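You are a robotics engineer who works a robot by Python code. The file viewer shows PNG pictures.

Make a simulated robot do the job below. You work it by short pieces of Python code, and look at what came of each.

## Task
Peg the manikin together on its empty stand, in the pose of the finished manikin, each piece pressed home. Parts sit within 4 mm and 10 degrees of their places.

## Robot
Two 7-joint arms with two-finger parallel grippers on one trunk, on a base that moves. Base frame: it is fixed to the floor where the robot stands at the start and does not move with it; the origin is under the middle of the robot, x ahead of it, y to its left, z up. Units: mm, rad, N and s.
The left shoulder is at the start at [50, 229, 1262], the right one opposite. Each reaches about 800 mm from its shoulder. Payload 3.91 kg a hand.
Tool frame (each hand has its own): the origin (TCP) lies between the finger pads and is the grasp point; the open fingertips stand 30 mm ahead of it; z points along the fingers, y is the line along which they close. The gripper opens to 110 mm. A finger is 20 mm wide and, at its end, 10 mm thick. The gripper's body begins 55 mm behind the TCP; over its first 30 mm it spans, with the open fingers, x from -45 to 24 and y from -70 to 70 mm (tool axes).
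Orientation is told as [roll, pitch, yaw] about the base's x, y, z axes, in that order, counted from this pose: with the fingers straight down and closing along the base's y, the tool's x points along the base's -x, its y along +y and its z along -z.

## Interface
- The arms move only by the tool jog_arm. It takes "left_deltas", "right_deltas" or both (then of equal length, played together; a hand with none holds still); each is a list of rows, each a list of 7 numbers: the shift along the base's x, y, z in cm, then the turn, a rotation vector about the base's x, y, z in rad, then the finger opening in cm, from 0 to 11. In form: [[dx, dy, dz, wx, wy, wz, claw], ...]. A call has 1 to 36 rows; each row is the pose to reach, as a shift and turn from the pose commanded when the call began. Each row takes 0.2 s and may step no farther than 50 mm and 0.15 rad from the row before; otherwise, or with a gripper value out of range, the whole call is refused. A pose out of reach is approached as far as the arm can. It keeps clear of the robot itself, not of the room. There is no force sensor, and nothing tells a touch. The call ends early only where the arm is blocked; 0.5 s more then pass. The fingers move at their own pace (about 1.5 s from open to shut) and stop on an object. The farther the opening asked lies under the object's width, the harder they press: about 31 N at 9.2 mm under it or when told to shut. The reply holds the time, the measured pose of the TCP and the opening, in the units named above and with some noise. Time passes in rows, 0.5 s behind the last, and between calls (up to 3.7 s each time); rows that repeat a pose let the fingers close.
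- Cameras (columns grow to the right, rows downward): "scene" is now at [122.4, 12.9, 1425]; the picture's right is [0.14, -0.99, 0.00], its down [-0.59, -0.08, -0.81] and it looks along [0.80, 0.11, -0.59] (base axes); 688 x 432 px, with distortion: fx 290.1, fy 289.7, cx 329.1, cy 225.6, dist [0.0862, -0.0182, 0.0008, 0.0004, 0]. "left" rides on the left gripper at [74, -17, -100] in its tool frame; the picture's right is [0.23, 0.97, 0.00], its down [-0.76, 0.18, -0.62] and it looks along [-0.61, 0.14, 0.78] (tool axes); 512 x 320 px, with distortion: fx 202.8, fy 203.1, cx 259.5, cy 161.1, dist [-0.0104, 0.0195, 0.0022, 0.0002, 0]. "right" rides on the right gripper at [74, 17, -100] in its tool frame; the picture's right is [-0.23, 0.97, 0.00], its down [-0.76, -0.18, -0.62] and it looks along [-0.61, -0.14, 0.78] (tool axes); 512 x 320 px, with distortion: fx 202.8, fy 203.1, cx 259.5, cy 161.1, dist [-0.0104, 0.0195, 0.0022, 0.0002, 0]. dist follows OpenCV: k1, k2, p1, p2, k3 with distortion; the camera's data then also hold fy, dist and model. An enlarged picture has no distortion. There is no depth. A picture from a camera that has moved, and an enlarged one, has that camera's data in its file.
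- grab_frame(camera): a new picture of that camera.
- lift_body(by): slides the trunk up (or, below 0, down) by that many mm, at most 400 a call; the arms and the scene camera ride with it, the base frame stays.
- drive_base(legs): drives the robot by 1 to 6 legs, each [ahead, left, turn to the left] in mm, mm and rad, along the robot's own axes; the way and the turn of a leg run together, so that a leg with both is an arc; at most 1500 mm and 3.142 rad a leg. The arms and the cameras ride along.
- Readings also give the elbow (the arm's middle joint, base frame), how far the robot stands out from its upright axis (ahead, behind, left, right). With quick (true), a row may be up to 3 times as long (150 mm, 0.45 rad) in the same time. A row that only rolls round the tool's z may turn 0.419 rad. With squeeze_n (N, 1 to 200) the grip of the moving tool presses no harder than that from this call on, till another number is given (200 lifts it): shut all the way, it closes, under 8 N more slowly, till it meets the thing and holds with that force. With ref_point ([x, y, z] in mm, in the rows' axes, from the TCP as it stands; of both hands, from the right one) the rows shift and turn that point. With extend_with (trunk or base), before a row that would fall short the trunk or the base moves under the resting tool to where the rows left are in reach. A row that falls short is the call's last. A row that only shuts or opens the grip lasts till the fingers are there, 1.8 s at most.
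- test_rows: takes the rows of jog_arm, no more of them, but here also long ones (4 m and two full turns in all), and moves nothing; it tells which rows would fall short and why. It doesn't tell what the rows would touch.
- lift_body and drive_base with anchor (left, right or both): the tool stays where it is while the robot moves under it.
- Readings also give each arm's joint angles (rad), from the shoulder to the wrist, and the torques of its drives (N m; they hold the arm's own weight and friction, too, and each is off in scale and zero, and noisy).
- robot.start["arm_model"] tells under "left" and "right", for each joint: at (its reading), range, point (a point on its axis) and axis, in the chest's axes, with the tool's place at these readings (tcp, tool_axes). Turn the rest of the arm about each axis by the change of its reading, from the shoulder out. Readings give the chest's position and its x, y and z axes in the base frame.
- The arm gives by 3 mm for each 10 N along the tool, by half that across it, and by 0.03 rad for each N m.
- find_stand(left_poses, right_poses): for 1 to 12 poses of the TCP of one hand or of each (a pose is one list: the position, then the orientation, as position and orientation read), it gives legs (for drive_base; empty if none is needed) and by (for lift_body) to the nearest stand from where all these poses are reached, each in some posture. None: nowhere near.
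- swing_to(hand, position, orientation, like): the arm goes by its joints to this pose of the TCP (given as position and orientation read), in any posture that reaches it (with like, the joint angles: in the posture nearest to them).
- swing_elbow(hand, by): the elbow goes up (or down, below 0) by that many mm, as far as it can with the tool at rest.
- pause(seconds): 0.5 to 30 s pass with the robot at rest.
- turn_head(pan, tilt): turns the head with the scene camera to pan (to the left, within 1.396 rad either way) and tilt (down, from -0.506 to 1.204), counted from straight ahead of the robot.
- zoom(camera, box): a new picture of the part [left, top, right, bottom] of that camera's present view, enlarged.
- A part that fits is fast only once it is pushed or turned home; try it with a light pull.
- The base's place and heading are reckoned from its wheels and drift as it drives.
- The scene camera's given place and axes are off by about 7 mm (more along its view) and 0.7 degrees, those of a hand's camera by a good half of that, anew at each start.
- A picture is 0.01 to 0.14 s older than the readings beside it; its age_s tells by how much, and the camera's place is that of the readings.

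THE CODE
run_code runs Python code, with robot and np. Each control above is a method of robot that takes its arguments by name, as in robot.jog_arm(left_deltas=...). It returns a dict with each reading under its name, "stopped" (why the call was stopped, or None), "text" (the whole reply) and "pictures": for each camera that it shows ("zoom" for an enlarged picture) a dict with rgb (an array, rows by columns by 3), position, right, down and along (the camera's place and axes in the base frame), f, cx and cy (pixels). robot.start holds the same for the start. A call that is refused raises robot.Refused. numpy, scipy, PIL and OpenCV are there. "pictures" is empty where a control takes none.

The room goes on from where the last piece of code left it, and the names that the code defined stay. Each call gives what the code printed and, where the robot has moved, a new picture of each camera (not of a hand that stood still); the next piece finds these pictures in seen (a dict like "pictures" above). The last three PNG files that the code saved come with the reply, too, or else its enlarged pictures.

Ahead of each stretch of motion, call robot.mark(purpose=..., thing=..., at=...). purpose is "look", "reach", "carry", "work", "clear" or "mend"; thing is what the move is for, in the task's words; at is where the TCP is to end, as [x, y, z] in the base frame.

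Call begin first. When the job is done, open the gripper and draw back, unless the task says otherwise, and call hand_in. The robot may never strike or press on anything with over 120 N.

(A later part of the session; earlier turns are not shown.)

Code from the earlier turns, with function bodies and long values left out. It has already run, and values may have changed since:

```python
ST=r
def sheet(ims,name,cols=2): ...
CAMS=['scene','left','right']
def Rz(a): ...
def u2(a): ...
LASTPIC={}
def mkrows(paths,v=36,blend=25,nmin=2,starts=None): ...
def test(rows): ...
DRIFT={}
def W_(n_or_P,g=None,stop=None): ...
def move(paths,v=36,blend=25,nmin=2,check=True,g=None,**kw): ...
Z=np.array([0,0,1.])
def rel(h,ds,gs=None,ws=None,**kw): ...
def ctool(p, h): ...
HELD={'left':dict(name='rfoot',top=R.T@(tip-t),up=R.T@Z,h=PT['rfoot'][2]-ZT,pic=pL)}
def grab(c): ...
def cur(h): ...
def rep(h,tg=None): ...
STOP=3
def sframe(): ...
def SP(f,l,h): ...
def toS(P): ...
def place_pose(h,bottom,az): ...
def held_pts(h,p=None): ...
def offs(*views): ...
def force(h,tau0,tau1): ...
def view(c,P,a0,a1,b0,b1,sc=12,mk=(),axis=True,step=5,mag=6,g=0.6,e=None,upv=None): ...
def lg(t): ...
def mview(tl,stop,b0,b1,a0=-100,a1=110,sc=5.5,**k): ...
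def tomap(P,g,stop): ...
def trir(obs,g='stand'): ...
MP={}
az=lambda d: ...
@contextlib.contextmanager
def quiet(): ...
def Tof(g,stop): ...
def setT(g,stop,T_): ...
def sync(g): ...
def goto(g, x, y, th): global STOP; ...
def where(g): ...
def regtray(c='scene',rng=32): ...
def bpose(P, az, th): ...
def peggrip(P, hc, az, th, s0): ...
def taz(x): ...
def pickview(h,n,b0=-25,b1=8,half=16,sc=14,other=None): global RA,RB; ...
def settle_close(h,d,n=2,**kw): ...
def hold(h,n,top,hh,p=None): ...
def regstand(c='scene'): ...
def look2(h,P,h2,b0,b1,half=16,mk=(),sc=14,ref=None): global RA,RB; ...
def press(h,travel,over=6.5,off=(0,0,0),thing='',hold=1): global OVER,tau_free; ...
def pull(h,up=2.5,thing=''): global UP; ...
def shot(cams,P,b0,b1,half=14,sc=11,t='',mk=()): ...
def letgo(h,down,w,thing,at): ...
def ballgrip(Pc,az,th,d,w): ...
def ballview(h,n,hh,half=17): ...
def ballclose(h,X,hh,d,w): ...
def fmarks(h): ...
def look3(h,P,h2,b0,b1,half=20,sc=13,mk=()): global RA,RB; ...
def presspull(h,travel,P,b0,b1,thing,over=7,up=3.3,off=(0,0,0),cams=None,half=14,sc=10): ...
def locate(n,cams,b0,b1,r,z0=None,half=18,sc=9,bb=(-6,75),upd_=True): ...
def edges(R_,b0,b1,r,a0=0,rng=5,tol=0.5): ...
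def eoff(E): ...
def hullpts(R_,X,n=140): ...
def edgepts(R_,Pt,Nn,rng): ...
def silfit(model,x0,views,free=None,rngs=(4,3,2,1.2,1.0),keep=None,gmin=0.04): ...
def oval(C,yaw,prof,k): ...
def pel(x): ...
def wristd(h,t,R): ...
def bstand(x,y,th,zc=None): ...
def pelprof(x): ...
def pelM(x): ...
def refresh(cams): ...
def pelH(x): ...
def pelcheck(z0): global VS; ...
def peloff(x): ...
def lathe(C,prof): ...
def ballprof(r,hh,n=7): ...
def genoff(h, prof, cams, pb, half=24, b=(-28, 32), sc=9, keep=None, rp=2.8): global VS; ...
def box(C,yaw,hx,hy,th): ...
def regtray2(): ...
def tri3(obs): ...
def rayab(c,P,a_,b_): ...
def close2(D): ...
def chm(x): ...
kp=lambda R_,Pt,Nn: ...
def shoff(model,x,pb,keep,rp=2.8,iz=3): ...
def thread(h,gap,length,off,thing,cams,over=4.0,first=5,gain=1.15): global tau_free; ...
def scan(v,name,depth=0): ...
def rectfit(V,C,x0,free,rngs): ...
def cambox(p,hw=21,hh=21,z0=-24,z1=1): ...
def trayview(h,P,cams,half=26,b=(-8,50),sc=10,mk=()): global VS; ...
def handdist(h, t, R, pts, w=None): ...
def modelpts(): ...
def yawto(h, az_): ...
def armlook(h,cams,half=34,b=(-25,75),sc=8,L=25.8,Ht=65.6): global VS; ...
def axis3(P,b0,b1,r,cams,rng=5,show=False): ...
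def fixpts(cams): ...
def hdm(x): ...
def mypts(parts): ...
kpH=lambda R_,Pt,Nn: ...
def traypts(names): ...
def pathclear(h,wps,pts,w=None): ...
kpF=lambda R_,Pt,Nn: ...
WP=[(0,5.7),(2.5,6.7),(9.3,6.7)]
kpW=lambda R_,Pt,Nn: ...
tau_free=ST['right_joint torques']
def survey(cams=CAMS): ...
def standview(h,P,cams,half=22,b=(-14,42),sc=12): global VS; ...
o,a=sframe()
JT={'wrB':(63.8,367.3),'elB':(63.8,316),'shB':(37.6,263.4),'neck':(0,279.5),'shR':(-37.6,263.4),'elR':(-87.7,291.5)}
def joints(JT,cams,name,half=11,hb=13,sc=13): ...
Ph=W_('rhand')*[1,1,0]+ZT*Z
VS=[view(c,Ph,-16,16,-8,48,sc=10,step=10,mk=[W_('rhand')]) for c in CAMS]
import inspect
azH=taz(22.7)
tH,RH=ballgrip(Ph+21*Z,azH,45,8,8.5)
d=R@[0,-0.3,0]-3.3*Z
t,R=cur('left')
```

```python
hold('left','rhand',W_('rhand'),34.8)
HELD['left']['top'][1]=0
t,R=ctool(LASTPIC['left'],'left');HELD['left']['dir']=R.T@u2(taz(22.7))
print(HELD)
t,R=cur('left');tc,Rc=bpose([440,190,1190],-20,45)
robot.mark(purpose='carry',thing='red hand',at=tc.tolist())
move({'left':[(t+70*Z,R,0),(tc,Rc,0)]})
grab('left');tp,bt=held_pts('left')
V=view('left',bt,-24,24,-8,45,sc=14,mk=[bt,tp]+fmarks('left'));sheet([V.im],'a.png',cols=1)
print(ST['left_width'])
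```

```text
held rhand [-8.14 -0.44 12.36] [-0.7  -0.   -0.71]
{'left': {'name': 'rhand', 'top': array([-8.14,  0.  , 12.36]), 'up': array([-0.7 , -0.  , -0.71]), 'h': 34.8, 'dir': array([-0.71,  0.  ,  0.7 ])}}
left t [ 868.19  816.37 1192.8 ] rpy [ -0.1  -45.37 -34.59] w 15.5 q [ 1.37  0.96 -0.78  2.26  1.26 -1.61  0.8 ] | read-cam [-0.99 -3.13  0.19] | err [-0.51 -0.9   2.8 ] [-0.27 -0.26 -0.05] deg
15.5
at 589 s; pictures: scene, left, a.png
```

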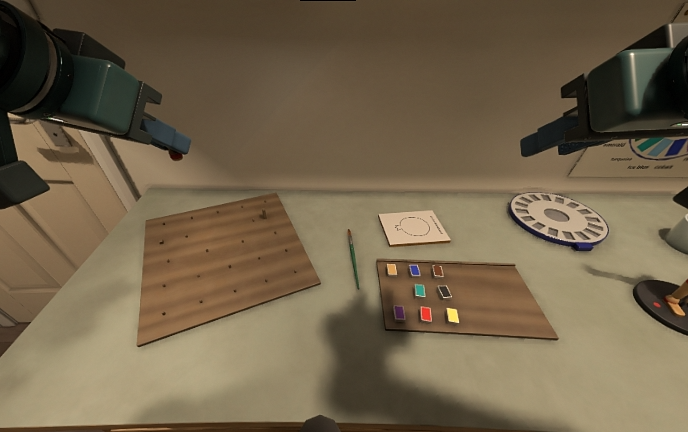

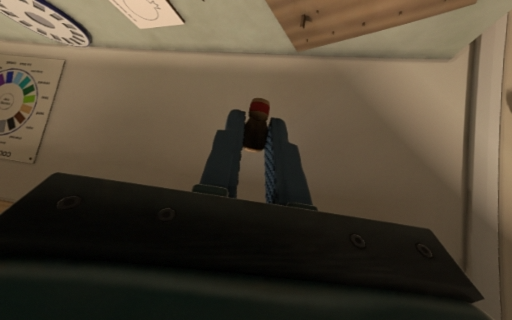

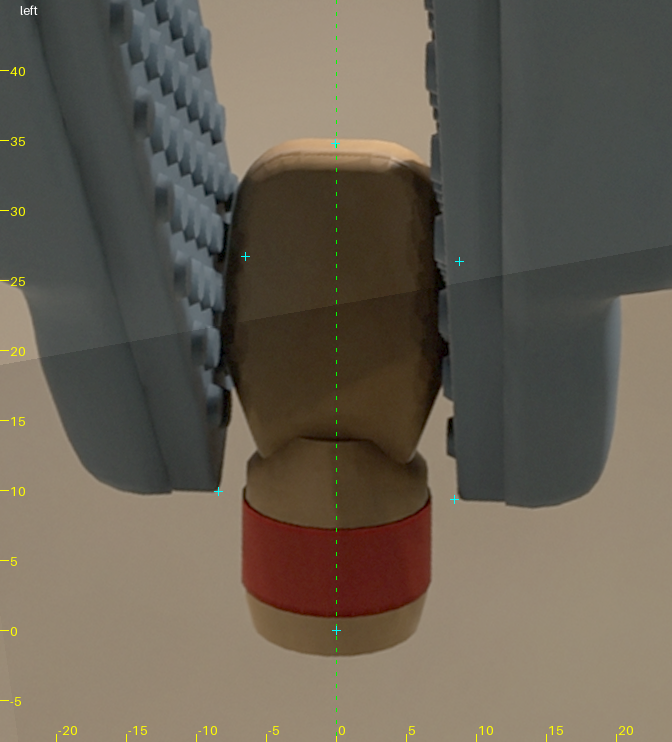

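```python
print(SP(0,0,0),SP(0,-87.7,351.4),SP(0,64,402),a,cur('right')[0],cur('left')[0],ST['robot x, y, heading'],W_([330,210,0],'stand'))
```

```text
[677.79 -68.07 811.  ] [ 724.29    6.3  1162.4 ] [ 643.86 -122.33 1213.  ] -210.80894263629062 [ 734.    404.74 1204.59] [ 868.19  816.37 1192.8 ] [395.0, 744.4, -0.255] [199.52 226.2    0.  ]
at 589 s; pictures: none, as the robot has not moved
```

```python
pts=np.vstack([mypts(['barm','rarm','head','bfore','rfore','bhand']),modelpts()])
x0,y0,t0=ST['robot x, y, heading'];P1=W_([330,210,0],'stand');t1=-0.06+DRIFT[STOP,'stand'][2]
print(t1)
for h in('left','right'):
    t,R=cur(h);tl=Rz(-t0)@(t-[x0,y0,0]);Rl=Rz(-t0)@R;out=[]
    for s in np.linspace(0,1,21):
        th=t0+(t1-t0)*s;b=np.array([x0,y0,0])*(1-s)+P1*s
        out.append(handdist(h,b+Rz(th)@tl,Rz(th)@Rl,pts,30)[1])
    print(h,min(out),out[-1])
```

```text
-0.34218592588180224
left 204.9 204.9
right 71.8 71.8
at 589 s; pictures: none, as the robot has not moved
```

```python
robot.mark(purpose='carry',thing='red hand',at=(SP(0,-87.7,395)).tolist())
goto('stand',330,210,-0.06)
regstand(); o,a=sframe(); refresh(CAMS)
print(o,a)
tip,ims=axis3(SP(0,-87.7,351.4),-7,-3.5,2.8,CAMS,rng=3,show=True);print(toS(tip))
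sheet(ims,'a.png',cols=3)
```

```text
base [201.0, 232.7, -0.359] dt 5.5
drift [-187.09 -123.68] -14.965486329304401
dot gap 84.0102426095539 robot in map [328.02 222.95  -0.1 ]
[683.91 -64.48 811.  ] -210.81407713877272
   scene (-0.0, 2.7, 0.68)   left (-1.9, 2.9, 1.46)   right (1.8, 2.65, 0.8) res [-0.02, 0.01, 0.01]
[ -2.83 -88.09 351.4 ]
at 594 s; pictures: scene, right, left, a.png
```

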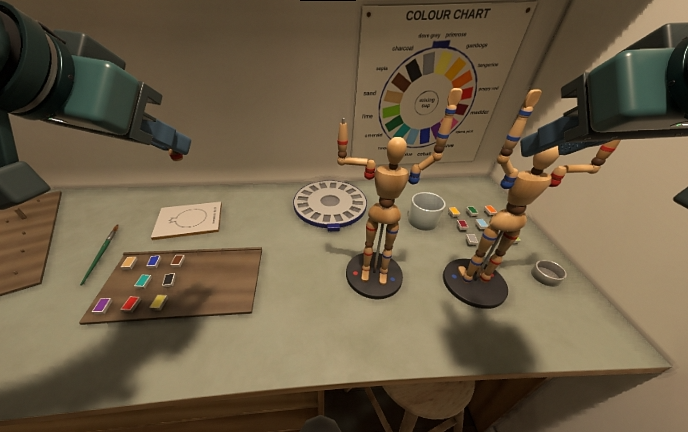

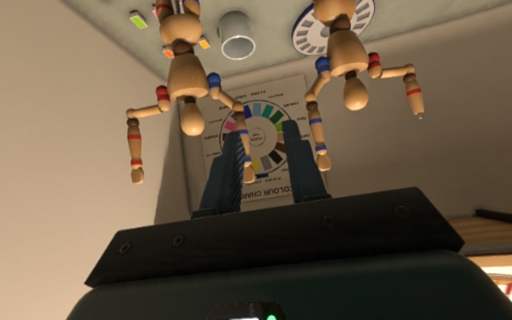

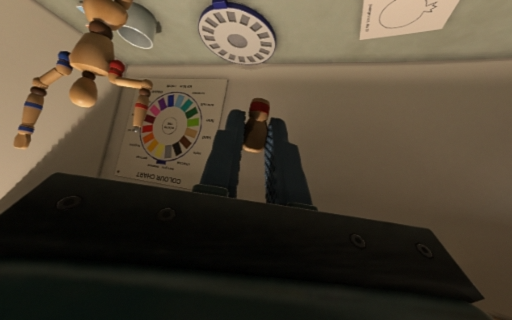

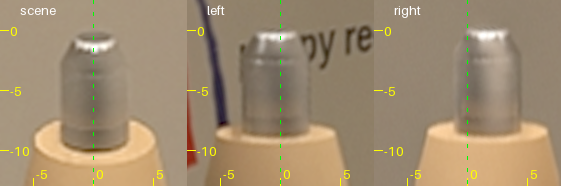

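```python
tp,bt=held_pts('left')
VS=[view(c,bt,-22,22,-10,45,sc=12,mk=[bt,tp]) for c in CAMS];sheet([V.im for V in VS],'a.png',cols=3)
azs=yawto('left',a-180);tP,RP=place_pose('left',tip+6*Z,azs);print(azs,tP,cur('left')[0])
wp=[(tP+25*Z-25*u2(azs),RP,0),(tP,RP,0)]
print(pathclear('left',wp,mypts(['barm','head','bfore','bhand'])),pathclear('left',wp,mypts(['rfore'])))
print(test(mkrows({'left':wp},36,25,2)))
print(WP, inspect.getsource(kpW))
```

```text
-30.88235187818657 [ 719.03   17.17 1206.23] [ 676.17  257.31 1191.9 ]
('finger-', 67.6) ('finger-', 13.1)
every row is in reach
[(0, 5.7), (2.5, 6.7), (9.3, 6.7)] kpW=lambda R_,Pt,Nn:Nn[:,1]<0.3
at 594 s; pictures: scene, a.png
```

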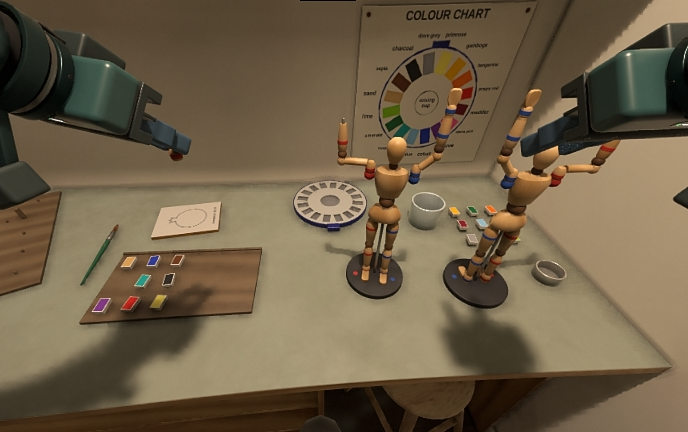

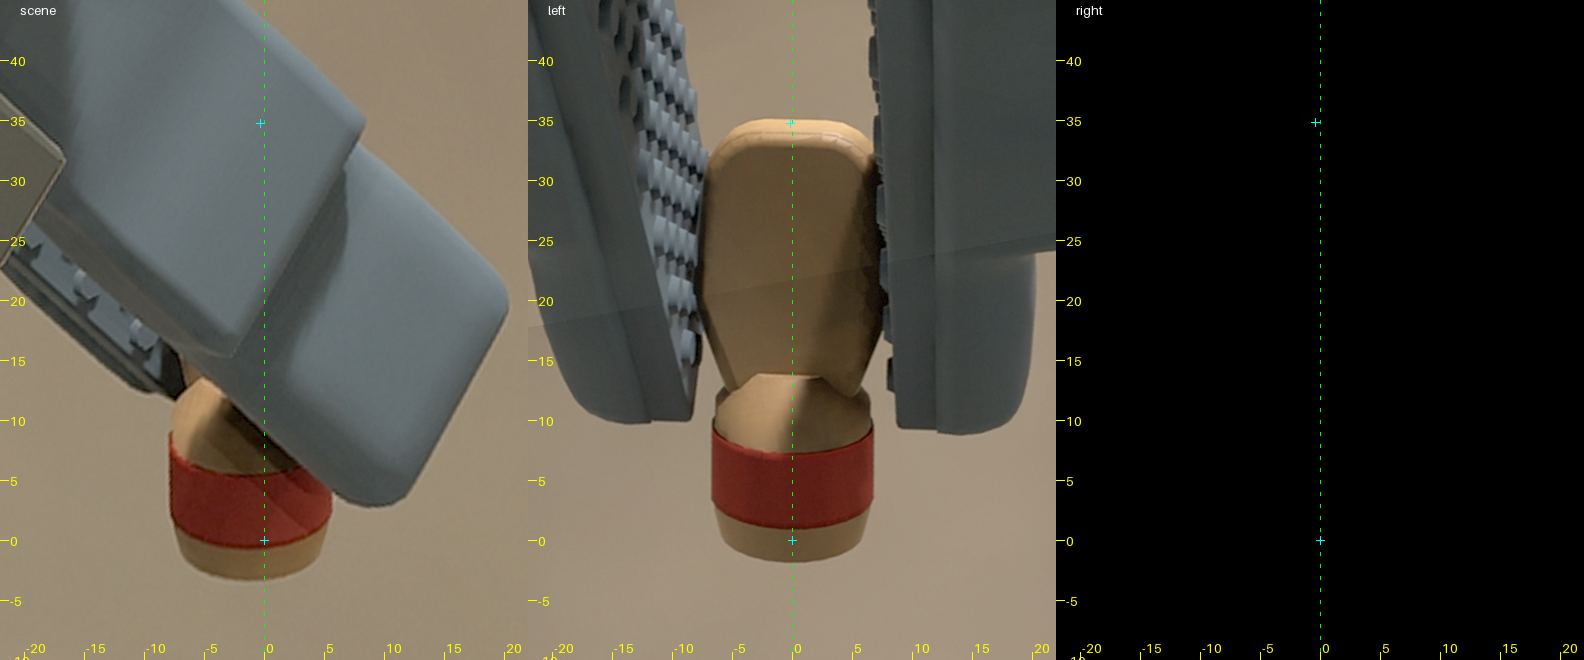

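```python
robot.mark(purpose='carry',thing='red hand',at=tP.tolist())
move({'left':wp})
off=genoff('left',WP,['left','right','scene'],(-7.5,-4),half=18,b=(-22,46),sc=11,keep=kpW)
```

```text
left t [ 718.61   18.77 1204.94] rpy [ -0.2  -44.89 -30.78] w 15.5 q [ 1.61  0.17 -1.12  1.53  0.87 -1.64  0.99] | read-cam [-0.61 -1.54 -0.09] | err [-0.42  1.6  -1.29] [-0.14 -0.03 -0.04] deg
held bottom rel tip [-0.41  1.5   4.73]
left part -1.16 z 5.5 peg (0.25, 2.95, 1.76)
right part -0.32 z 5.9 peg (0.1, 2.6, 0.94)
scene part 1.09 z 5.2 peg (-4.0, 3.0, 0.16)
off [-2.85 -0.63  0.  ] [3.21, 0.23, -3.39]
at 597 s; pictures: scene, left, a.png
```

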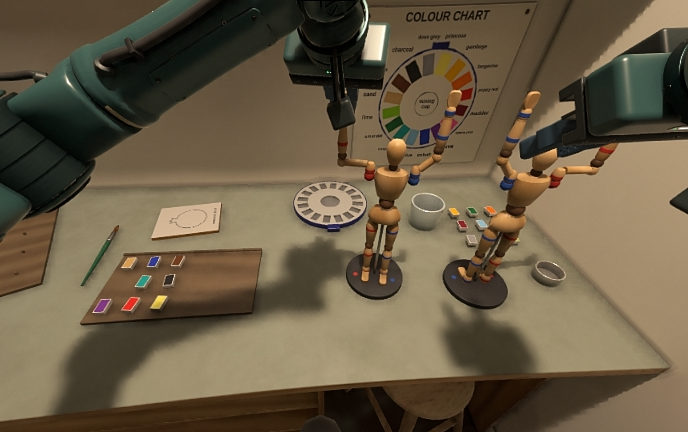

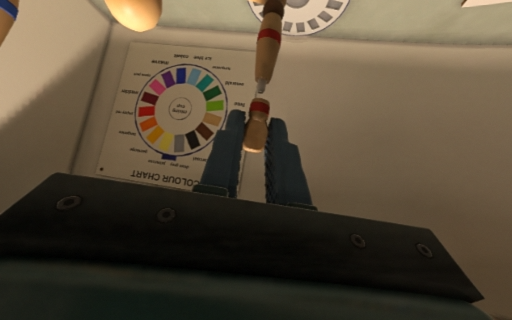

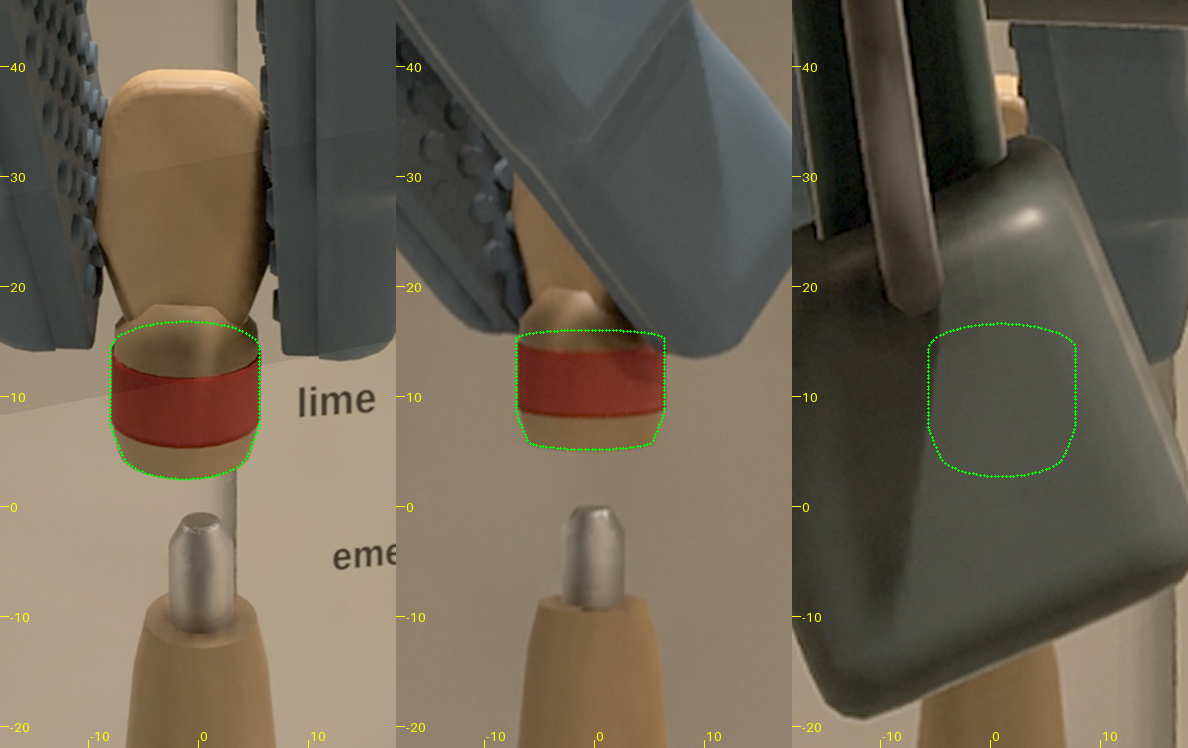

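```python
off=offs((VS[0],-1.41),(VS[1],-0.42));print(off,VS[0].e,VS[1].e)
d=-0.8*off-3.2*Z
rel('left',[d*[1,1,.4],d]);rep('left')
off=genoff('left',WP,['left','right'],(-7.5,-4),half=18,b=(-22,30),sc=14,keep=kpW)
```

```text
[1.46 0.86 0.  ] [-0.44 -0.9   0.  ] [ 0.28 -0.96  0.  ]
left t [ 719.1    19.23 1201.79] rpy [ -0.16 -44.85 -30.78] w 15.5 q [ 1.6   0.17 -1.13  1.53  0.87 -1.64  0.99] | read-cam [ 0.4  -1.45  0.61]
held bottom rel tip [0.08 1.99 1.58]
left part -1.82 z 2.3 peg (-0.9, 2.95, 1.64)
right part -0.15 z 2.2 peg (0.1, 2.65, 1.01)
off [0.98 0.54 0.  ] [0.0, 0.0]
at 598 s; pictures: scene, left, a.png
```

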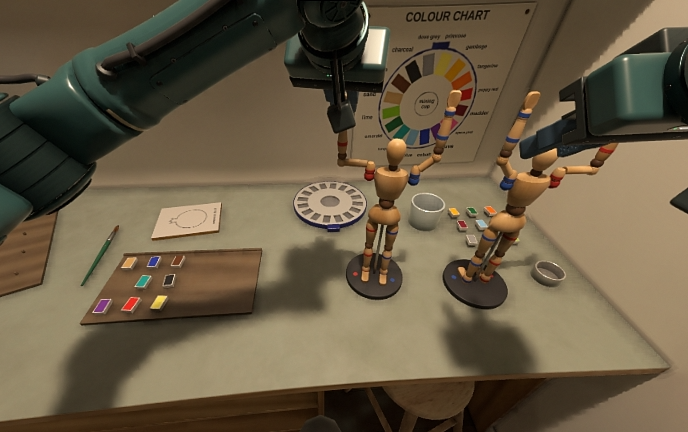

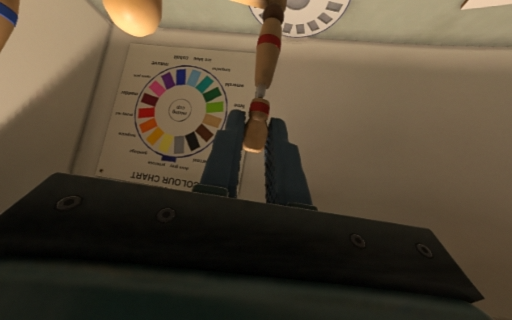

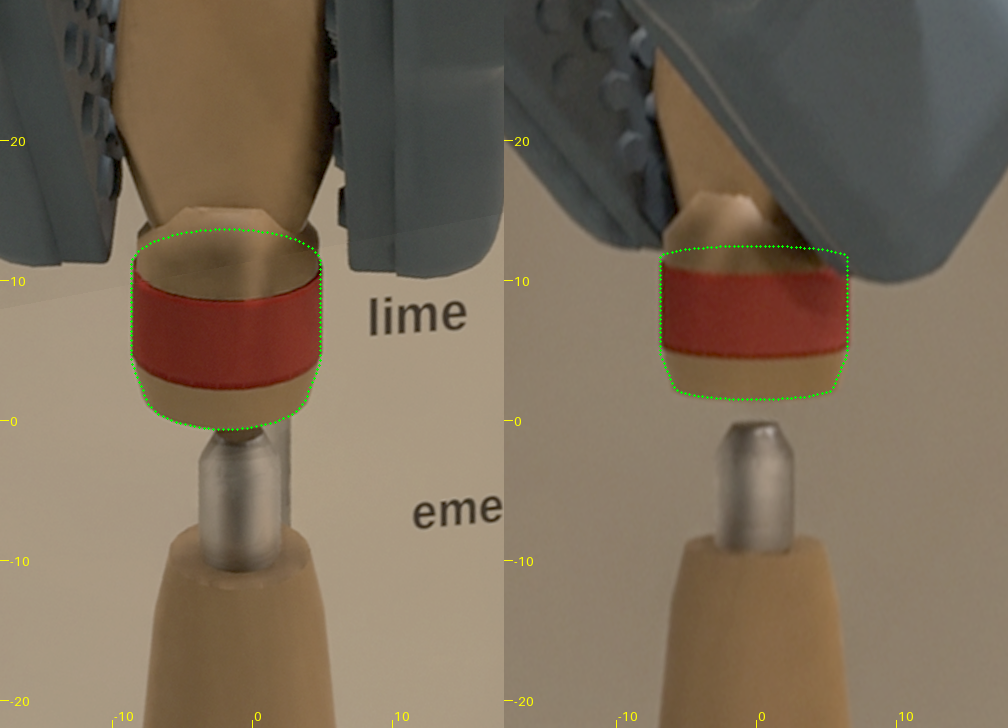

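```python
d=-0.85*off-1.1*Z
rel('left',[d,d]);rep('left')
off=genoff('left',WP,['left','right'],(-7.5,-4),half=18,b=(-22,30),sc=14,keep=kpW)
```

```text
left t [ 717.24   18.07 1201.63] rpy [ -0.24 -44.84 -30.82] w 15.5 q [ 1.6   0.17 -1.13  1.54  0.87 -1.64  1.  ] | read-cam [ 1.11 -0.94 -0.46]
held bottom rel tip [-1.82  0.79  1.41]
left part 0.06 z 2.1 peg (1.5, 2.85, 2.06)
right part 0.26 z 2.3 peg (0.05, 2.7, 1.04)
off [2.37 0.46 0.  ] [0.0, 0.0]
at 598 s; pictures: scene, a.png
```

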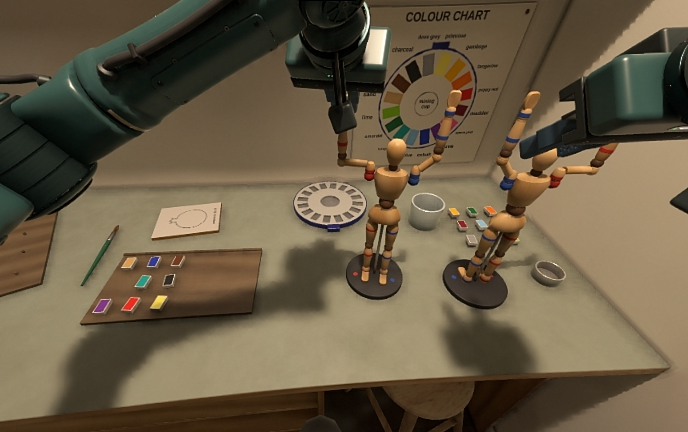

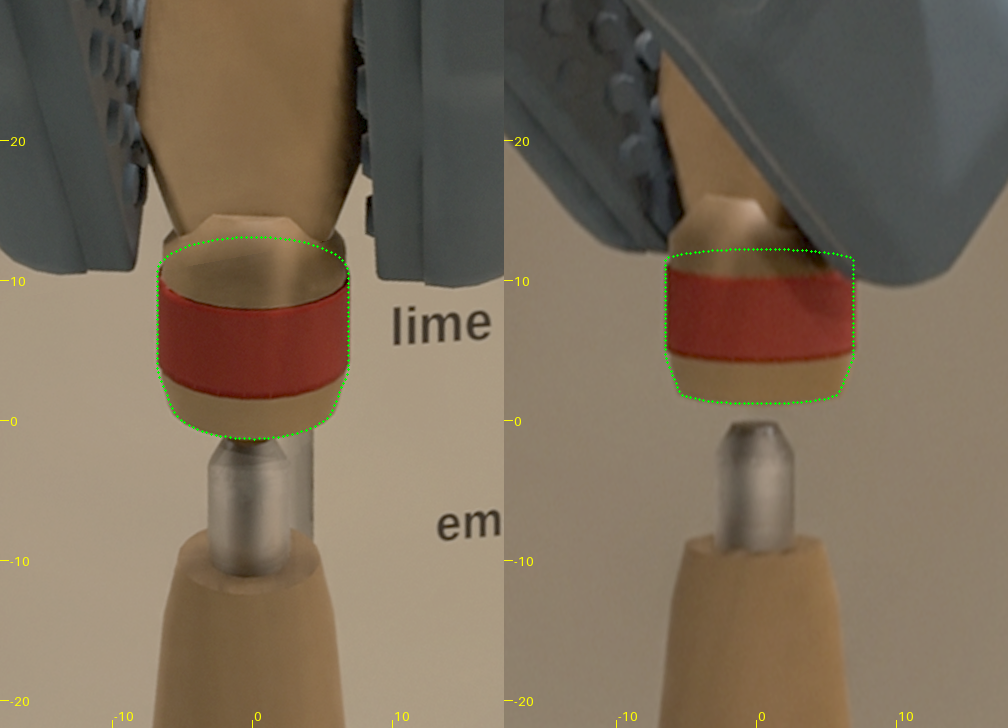

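```python
off=offs((VS[0],0.24),(VS[1],0.21));print(off)
press('left',10.4,5.5,off*0.5,'red hand')
A=shot(['right','left'],tip,-22,32,half=14,t='pressed',sc=14);sheet(A,'a.png',cols=2);rep('left')
```

```text
[-0.06 -0.24  0.  ]
pressed F [ 1.11  1.62 10.07]
pressed left held top, bottom in stand frame [ -0.05 -88.05 376.67] [ -0.43 -88.02 341.87]
left t [ 716.57   18.53 1190.55] rpy [ -0.12 -45.42 -30.58] w 15.5 q [ 1.57  0.17 -1.14  1.56  0.84 -1.63  1.01] | read-cam [-0.74 -1.26  0.71]
at 600 s; pictures: scene, left, a.png
```

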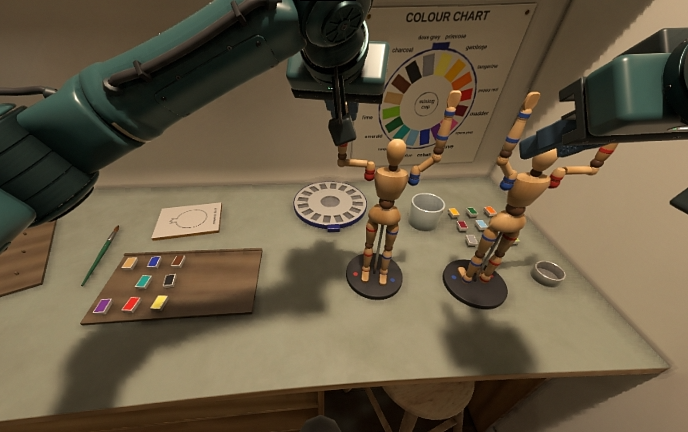

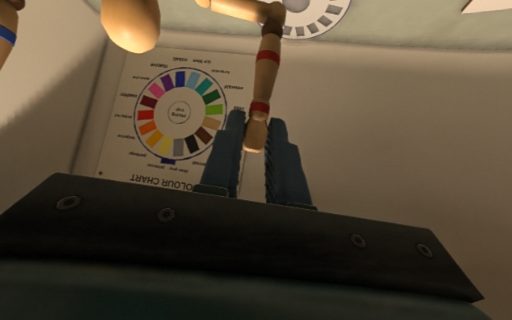

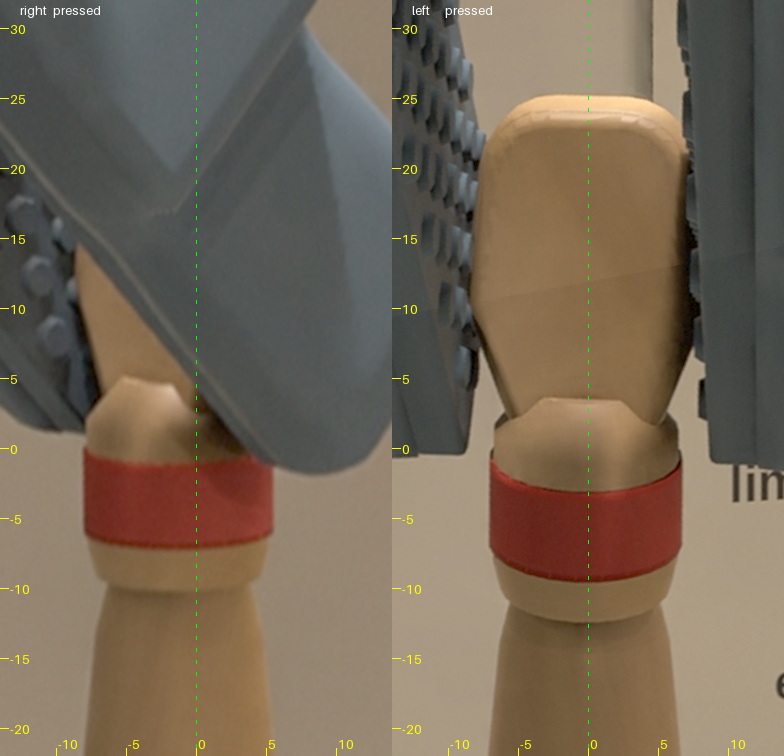

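```python
pull('left',0.6,'red hand')
B=shot(['right','left'],tip,-22,32,half=14,t='pulled',sc=14);sheet([A[0],B[0],A[1],B[1]],'a.png',cols=4);rep('left')
```

```text
pulled F [0.1  0.72 1.28]
pulled left held top, bottom in stand frame [ -1.37 -86.87 376.87] [ -1.38 -86.9  342.07]
left t [ 717.12   16.8  1190.9 ] rpy [  0.02 -44.8  -30.62] w 15.5 q [ 1.58  0.17 -1.14  1.55  0.85 -1.64  1.01] | read-cam [-1.43 -2.2   1.2 ]
at 601 s; pictures: scene, a.png
```

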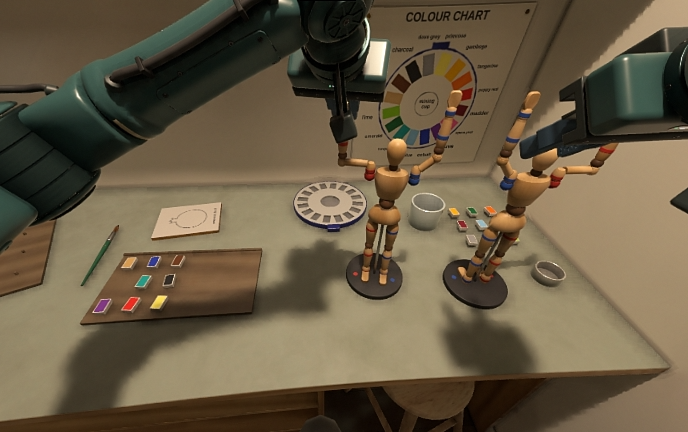

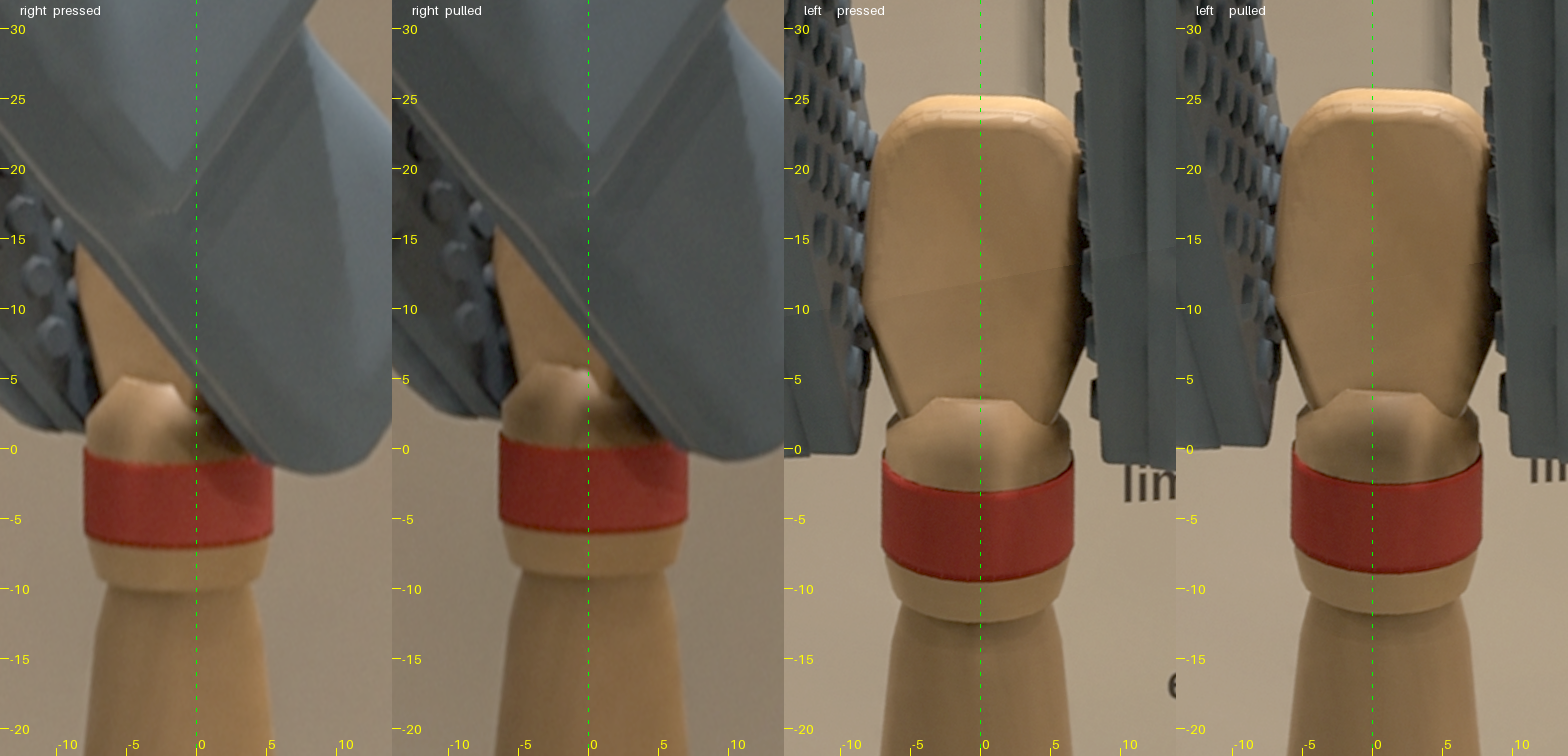

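```python
rel('left',[0.9*Z,0.9*Z]);UP+=0.9
Fs=[force('left',tau_free,ST['left_joint torques'])]
B2=shot(['right','left'],tip,-22,32,half=14,t='pulled more',sc=14);sheet([B[0],B2[0],B[1],B2[1]],'a.png',cols=4);rep('left')
for i in range(6):
    r=robot.grab_frame(camera='left')
    if 'left_joint torques' in r: Fs.append(force('left',tau_free,r['left_joint torques']))
print(np.array(Fs),np.mean(Fs,0))
```

```text
pulled more left held top, bottom in stand frame [ -2.12 -86.81 377.54] [ -1.99 -86.81 342.74]
left t [ 717.76   16.39 1191.62] rpy [ -0.06 -44.58 -30.67] w 15.5 q [ 1.58  0.17 -1.14  1.54  0.85 -1.64  1.01] | read-cam [-2.71 -1.78  0.16]
[[-0.09  3.28 -2.06]] [-0.09  3.28 -2.06]
at 601 s; pictures: scene, a.png
```

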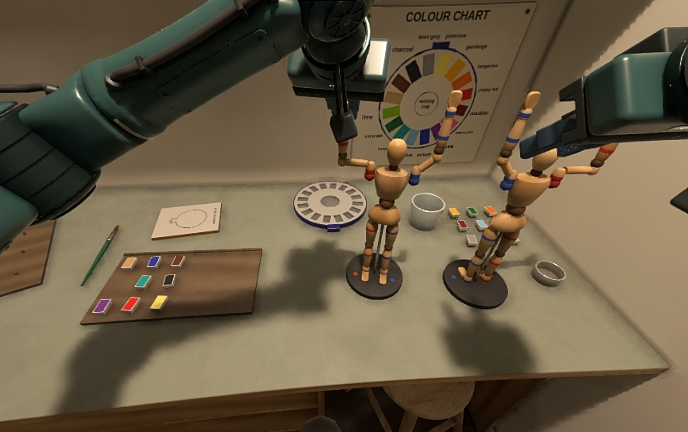

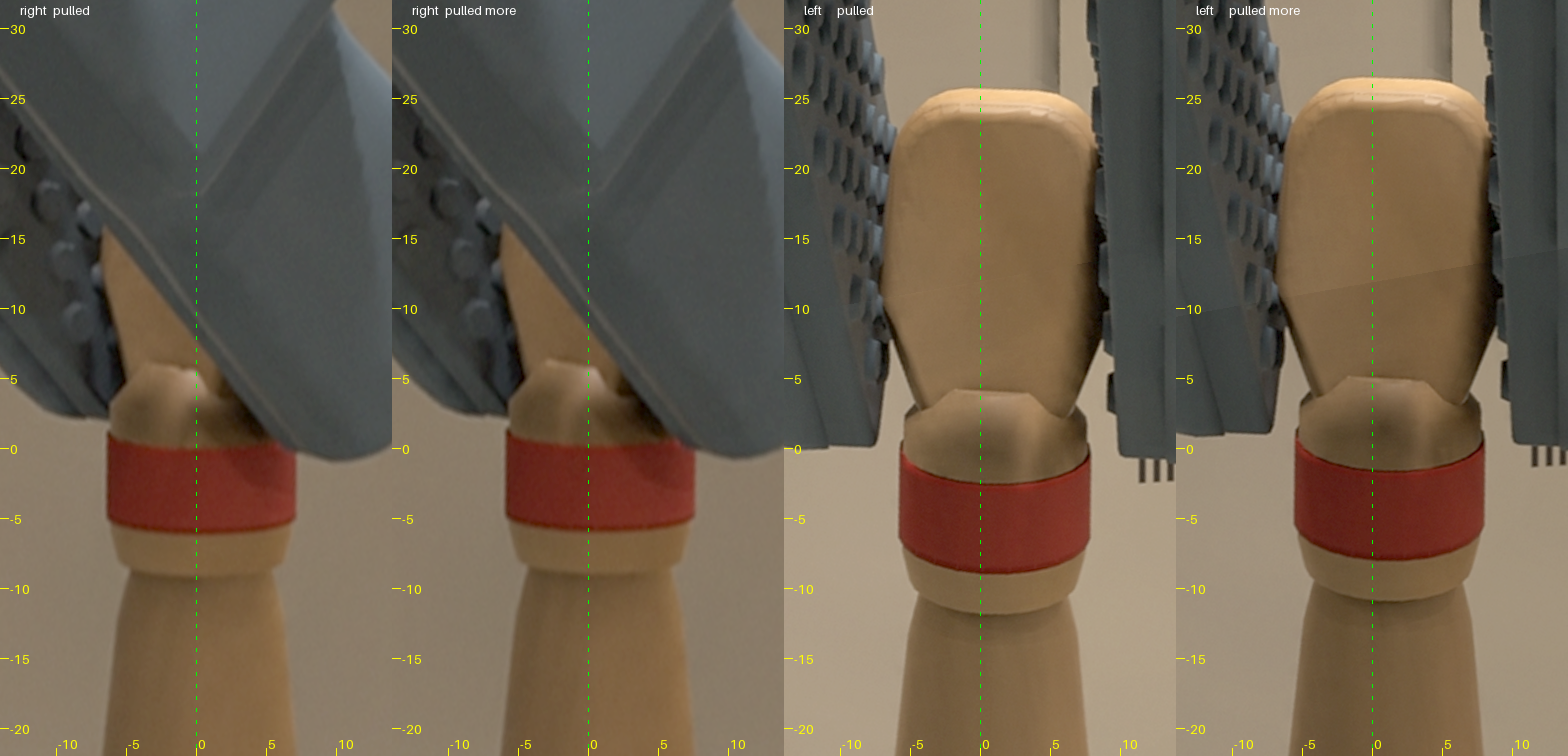

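```python
tc,Rc=bpose([400,200,1240],-20,45)
letgo('left',1.2,32,'red hand',tc)
C=shot(['right','left'],tip,-22,32,half=14,t='released',sc=14);sheet(C,'a.png',cols=2);rep('left')
t,R=cur('left')
wp=[(t+10*Z-48*u2(azs),R,32),(tc,Rc,32)]
print(pathclear('left',wp,mypts(['barm','head','bfore','bhand']),32),pathclear('left',wp,mypts(['rfore','rhand']),32))
print(test(mkrows({'left':wp},36,25,2)))
```

```text
left t [ 716.97   15.32 1192.13] rpy [ -0.04 -44.68 -30.69] w 31.8 q [ 1.58  0.16 -1.14  1.54  0.85 -1.64  1.01] | read-cam [-0.33 -1.65  0.55]
('finger-', 50.5) ('finger+', 5.0)
every row is in reach
at 602 s; pictures: scene, left, a.png
```

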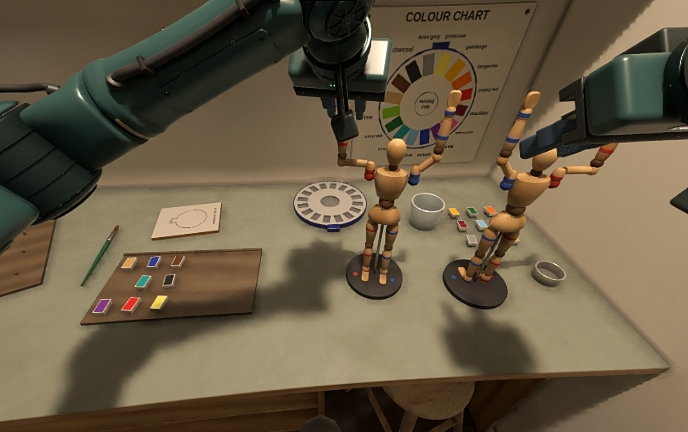

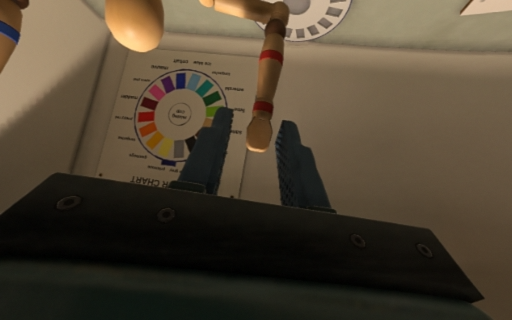

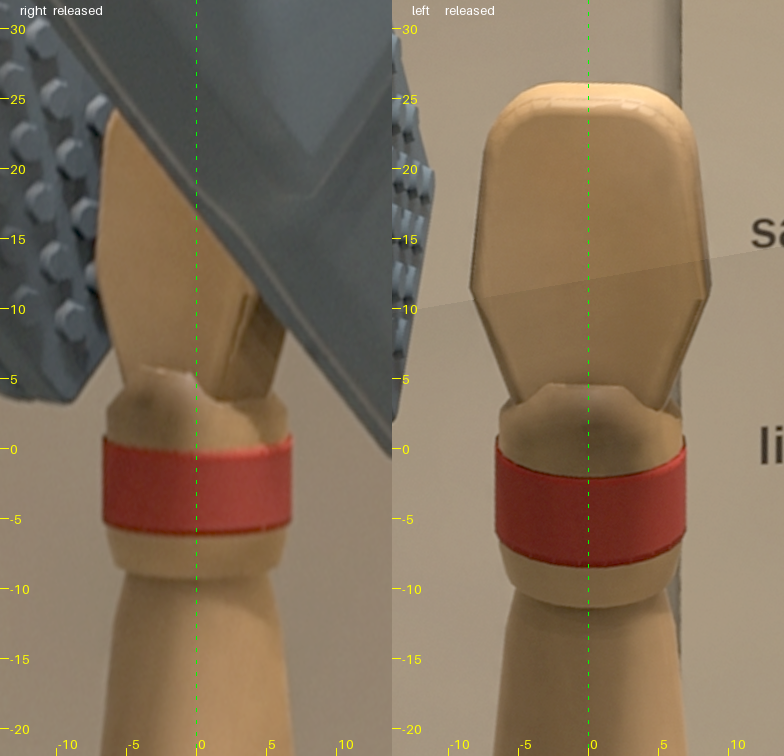

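```python
print(JT)
refresh(CAMS)
JT2=dict(JT);JT2['wrR']=(-87.7,343)
joints(JT2,CAMS,'a.png',half=11,hb=13,sc=12)
```

```text
{'wrB': (63.8, 367.3), 'elB': (63.8, 316), 'shB': (37.6, 263.4), 'neck': (0, 279.5), 'shR': (-37.6, 263.4), 'elR': (-87.7, 291.5)}
at 602 s; pictures: a.png
```

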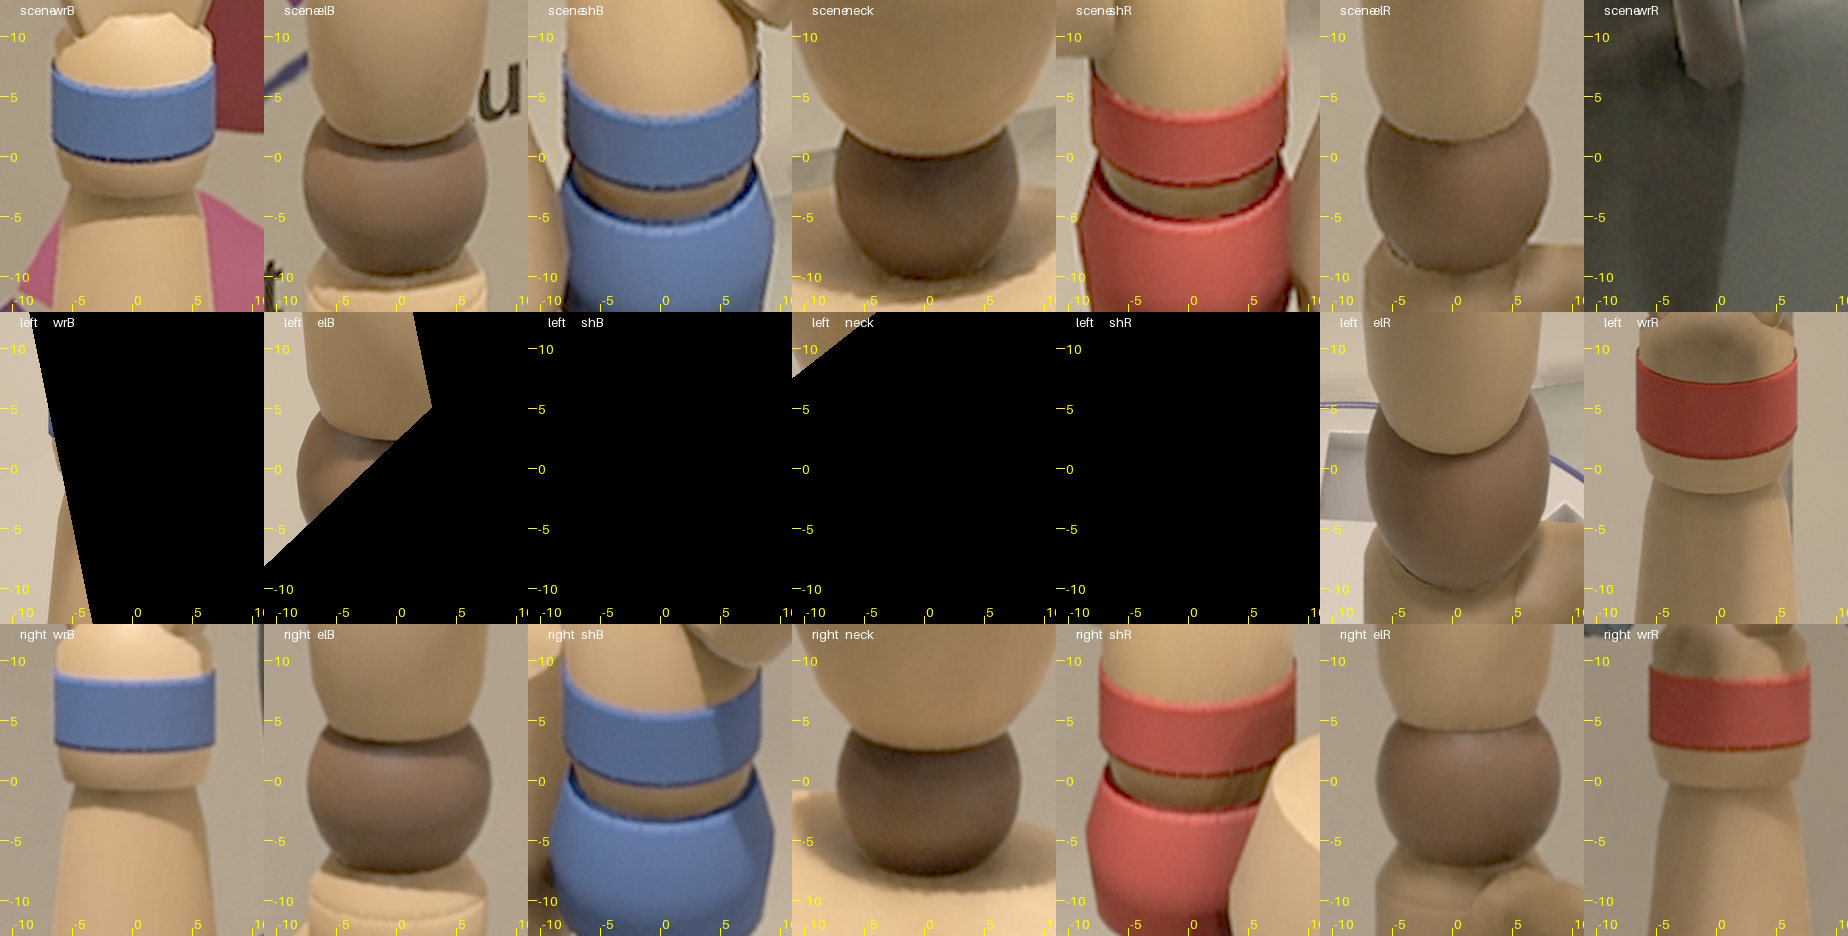

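```python
tc,Rc=bpose([390,190,1190],-35,45)
t,R=cur('left')
wp=[(t+10*Z-50*u2(azs),R,32),(tc,Rc,32)]
print(pathclear('left',wp,mypts(['barm','head','bfore','bhand']),32),pathclear('left',wp,mypts(['rfore','rhand']),32))
robot.mark(purpose='clear',thing='red hand',at=tc.tolist())
move({'left':wp})
regstand(); o,a=sframe(); refresh(CAMS); print(o,a)
survey()
print(toS(axis3(SP(0,-87.7,347.7),-1.5,1.5,6.7,CAMS,rng=4.5)))
```

```text
('finger-', 50.5) ('finger+', 5.0)
left t [ 632.99  273.52 1193.24] rpy [  0.07 -45.09 -55.77] w 31.8 q [ 1.28  1.1  -0.62  2.34  1.52 -1.49  0.56] | read-cam [-0.38 -1.65 -0.47] | err [0.1  0.16 3.24] [-0.04 -0.09 -0.15] deg
drift [-186.93 -123.85] -15.040550804663225
dot gap 83.96806544149823 robot in map [327.64 222.27  -0.1 ]
[684.07 -64.65 811.  ] -210.88914161413157
waist    scene (-0.45, 14.15, 4.64)   left (-0.8, 14.15, 2.63)   right (0.55, 14.25, 3.46) res [0.16, -0.1, -0.1]
      -> [ -1.08  -0.23 206.3 ]
neck     scene (0.1, 7.55, 3.41)   left (-0.1, 7.35, 4.08)   right (0.8, 7.6, 3.54) res [0.19, -0.12, -0.12]
      -> [ -0.69   0.33 279.  ]
head     scene (0.05, 15.35, 0.65)   left (-0.55, 15.15, 0.62)   right (1.1, 15.25, 0.89) res [0.16, -0.11, -0.11]
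      -> [ -1.29   0.3  309.  ]
shB      scene (-0.0, 8.1, 6.11)   left (-0.35, 8.05, 2.38)   right (0.6, 8.2, 2.28) res [0.09, -0.06, -0.05]
      -> [ -0.75  37.8  268.5 ]
foreB    scene (-0.05, 8.3, 2.05)   left (-0.65, 8.1, 3.19)   right (0.6, 8.2, 3.1) res [0.01, -0.01, -0.01]
      -> [ -1.04  63.97 338.  ]
wrB      scene (-0.05, 6.85, 3.78)   left (-0.6, 6.6, 3.36)   right (0.6, 6.6, 2.84) res [0.03, -0.02, -0.02]
      -> [ -0.99  63.98 373.  ]
shR      scene (0.1, 8.2, 6.97)   left (-0.5, 8.0, 1.57)   right (1.2, 8.15, 4.2) res [0.19, -0.13, -0.13]
      -> [ -1.33 -37.34 268.5 ]
foreR    scene (0.2, 8.2, 3.51)   left (1.5, 8.1, 0.62)   right (1.65, 8.15, 3.04) res [1.0, -0.65, -0.66]
      -> [ -0.25 -86.52 314.  ]
topR     scene (0.15, 5.9, 0.98)   left (3.85, 6.2, 0.18)   right (1.6, 6.05, 0.87) res [1.83, -1.18, -1.21]
      -> [  1.51 -85.5  338.  ]
   scene (0.1, 6.6, 4.18)   left (1.75, 6.8, 0.17)   right (1.65, 6.7, 2.77) res [1.14, -0.74, -0.76]
[ -0.06 -86.45 347.7 ]
at 605 s; pictures: scene, left, 3529_zoom.png, 3530_zoom.png, 3531_zoom.png
```

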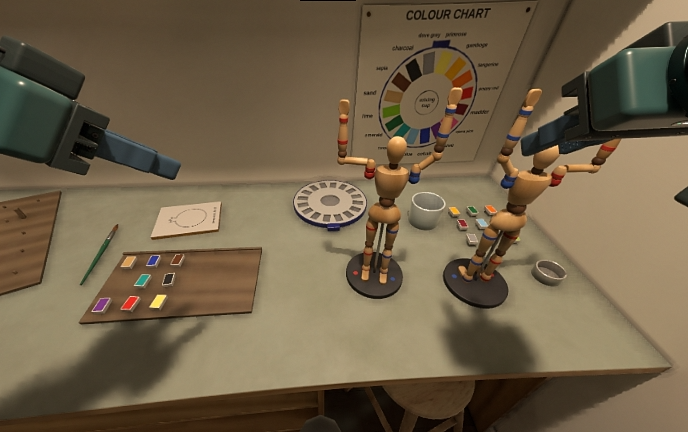

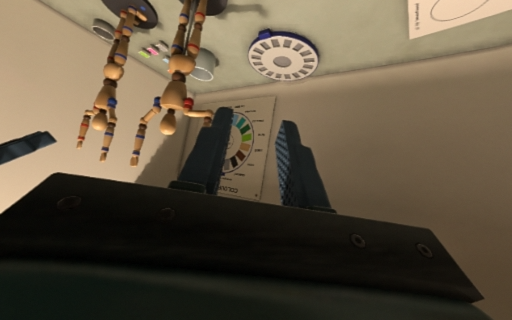

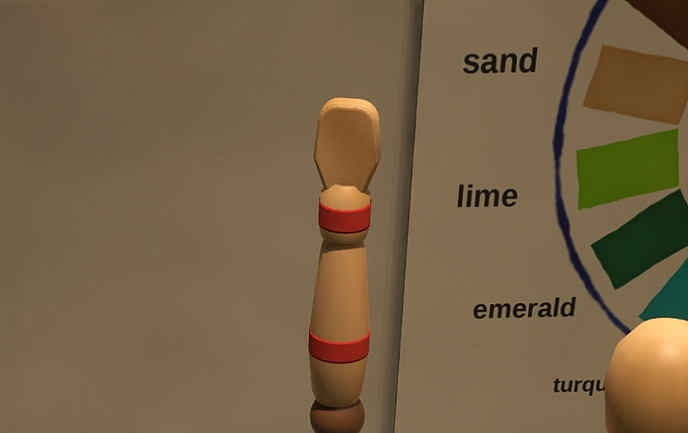

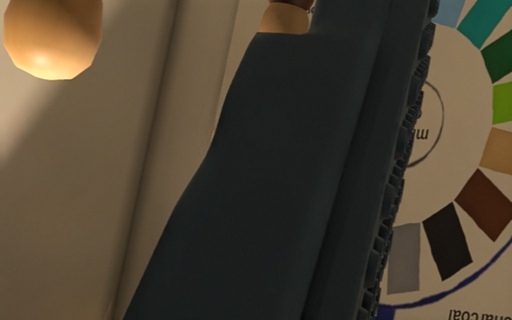

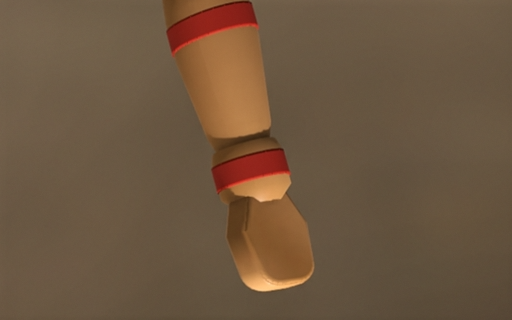

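```python
for n,P,r_,bb in(('foreR',SP(0,-87.7,314),8.2,(-2,2)),('wrR',SP(0,-87.7,347.7),6.7,(-1.5,1.5))):
    print(n,toS(axis3(P,*bb,r_,['scene','right'],rng=4.5)))
print(MP)
r1=robot.zoom(camera='scene',box=[300,75,660,315])
from PIL import Image
Image.fromarray(r1['pictures']['zoom']['rgb']).resize((1376,int(1376*r1['pictures']['zoom']['rgb'].shape[0]/r1['pictures']['zoom']['rgb'].shape[1])),Image.LANCZOS).save('a.png')
```

```text
scene (0.2, 8.2, 3.51)   right (1.65, 8.15, 3.08) res [-0.0, 0.0]
foreR [ -2.35 -87.81 314.  ]
   scene (0.1, 6.6, 4.16)   right (1.65, 6.65, 2.79) res [-0.0, 0.0]
wrR [ -2.46 -87.93 347.7 ]
{'neck': array([ 837.64, -161.16, 1088.8 ]), 'shB': array([ 837.61, -123.58, 1079.  ]), 'shR': array([ 837.31, -198.79, 1079.05]), 'elB': array([ 837.8 ,  -97.47, 1124.37]), 'elR': array([ 837.04, -249.  , 1100.89]), 'wrB': array([ 837.72,  -97.59, 1182.86]), 'wrR': array([ 837.07, -249.23, 1158.65])}
at 605 s; pictures: a.png
```

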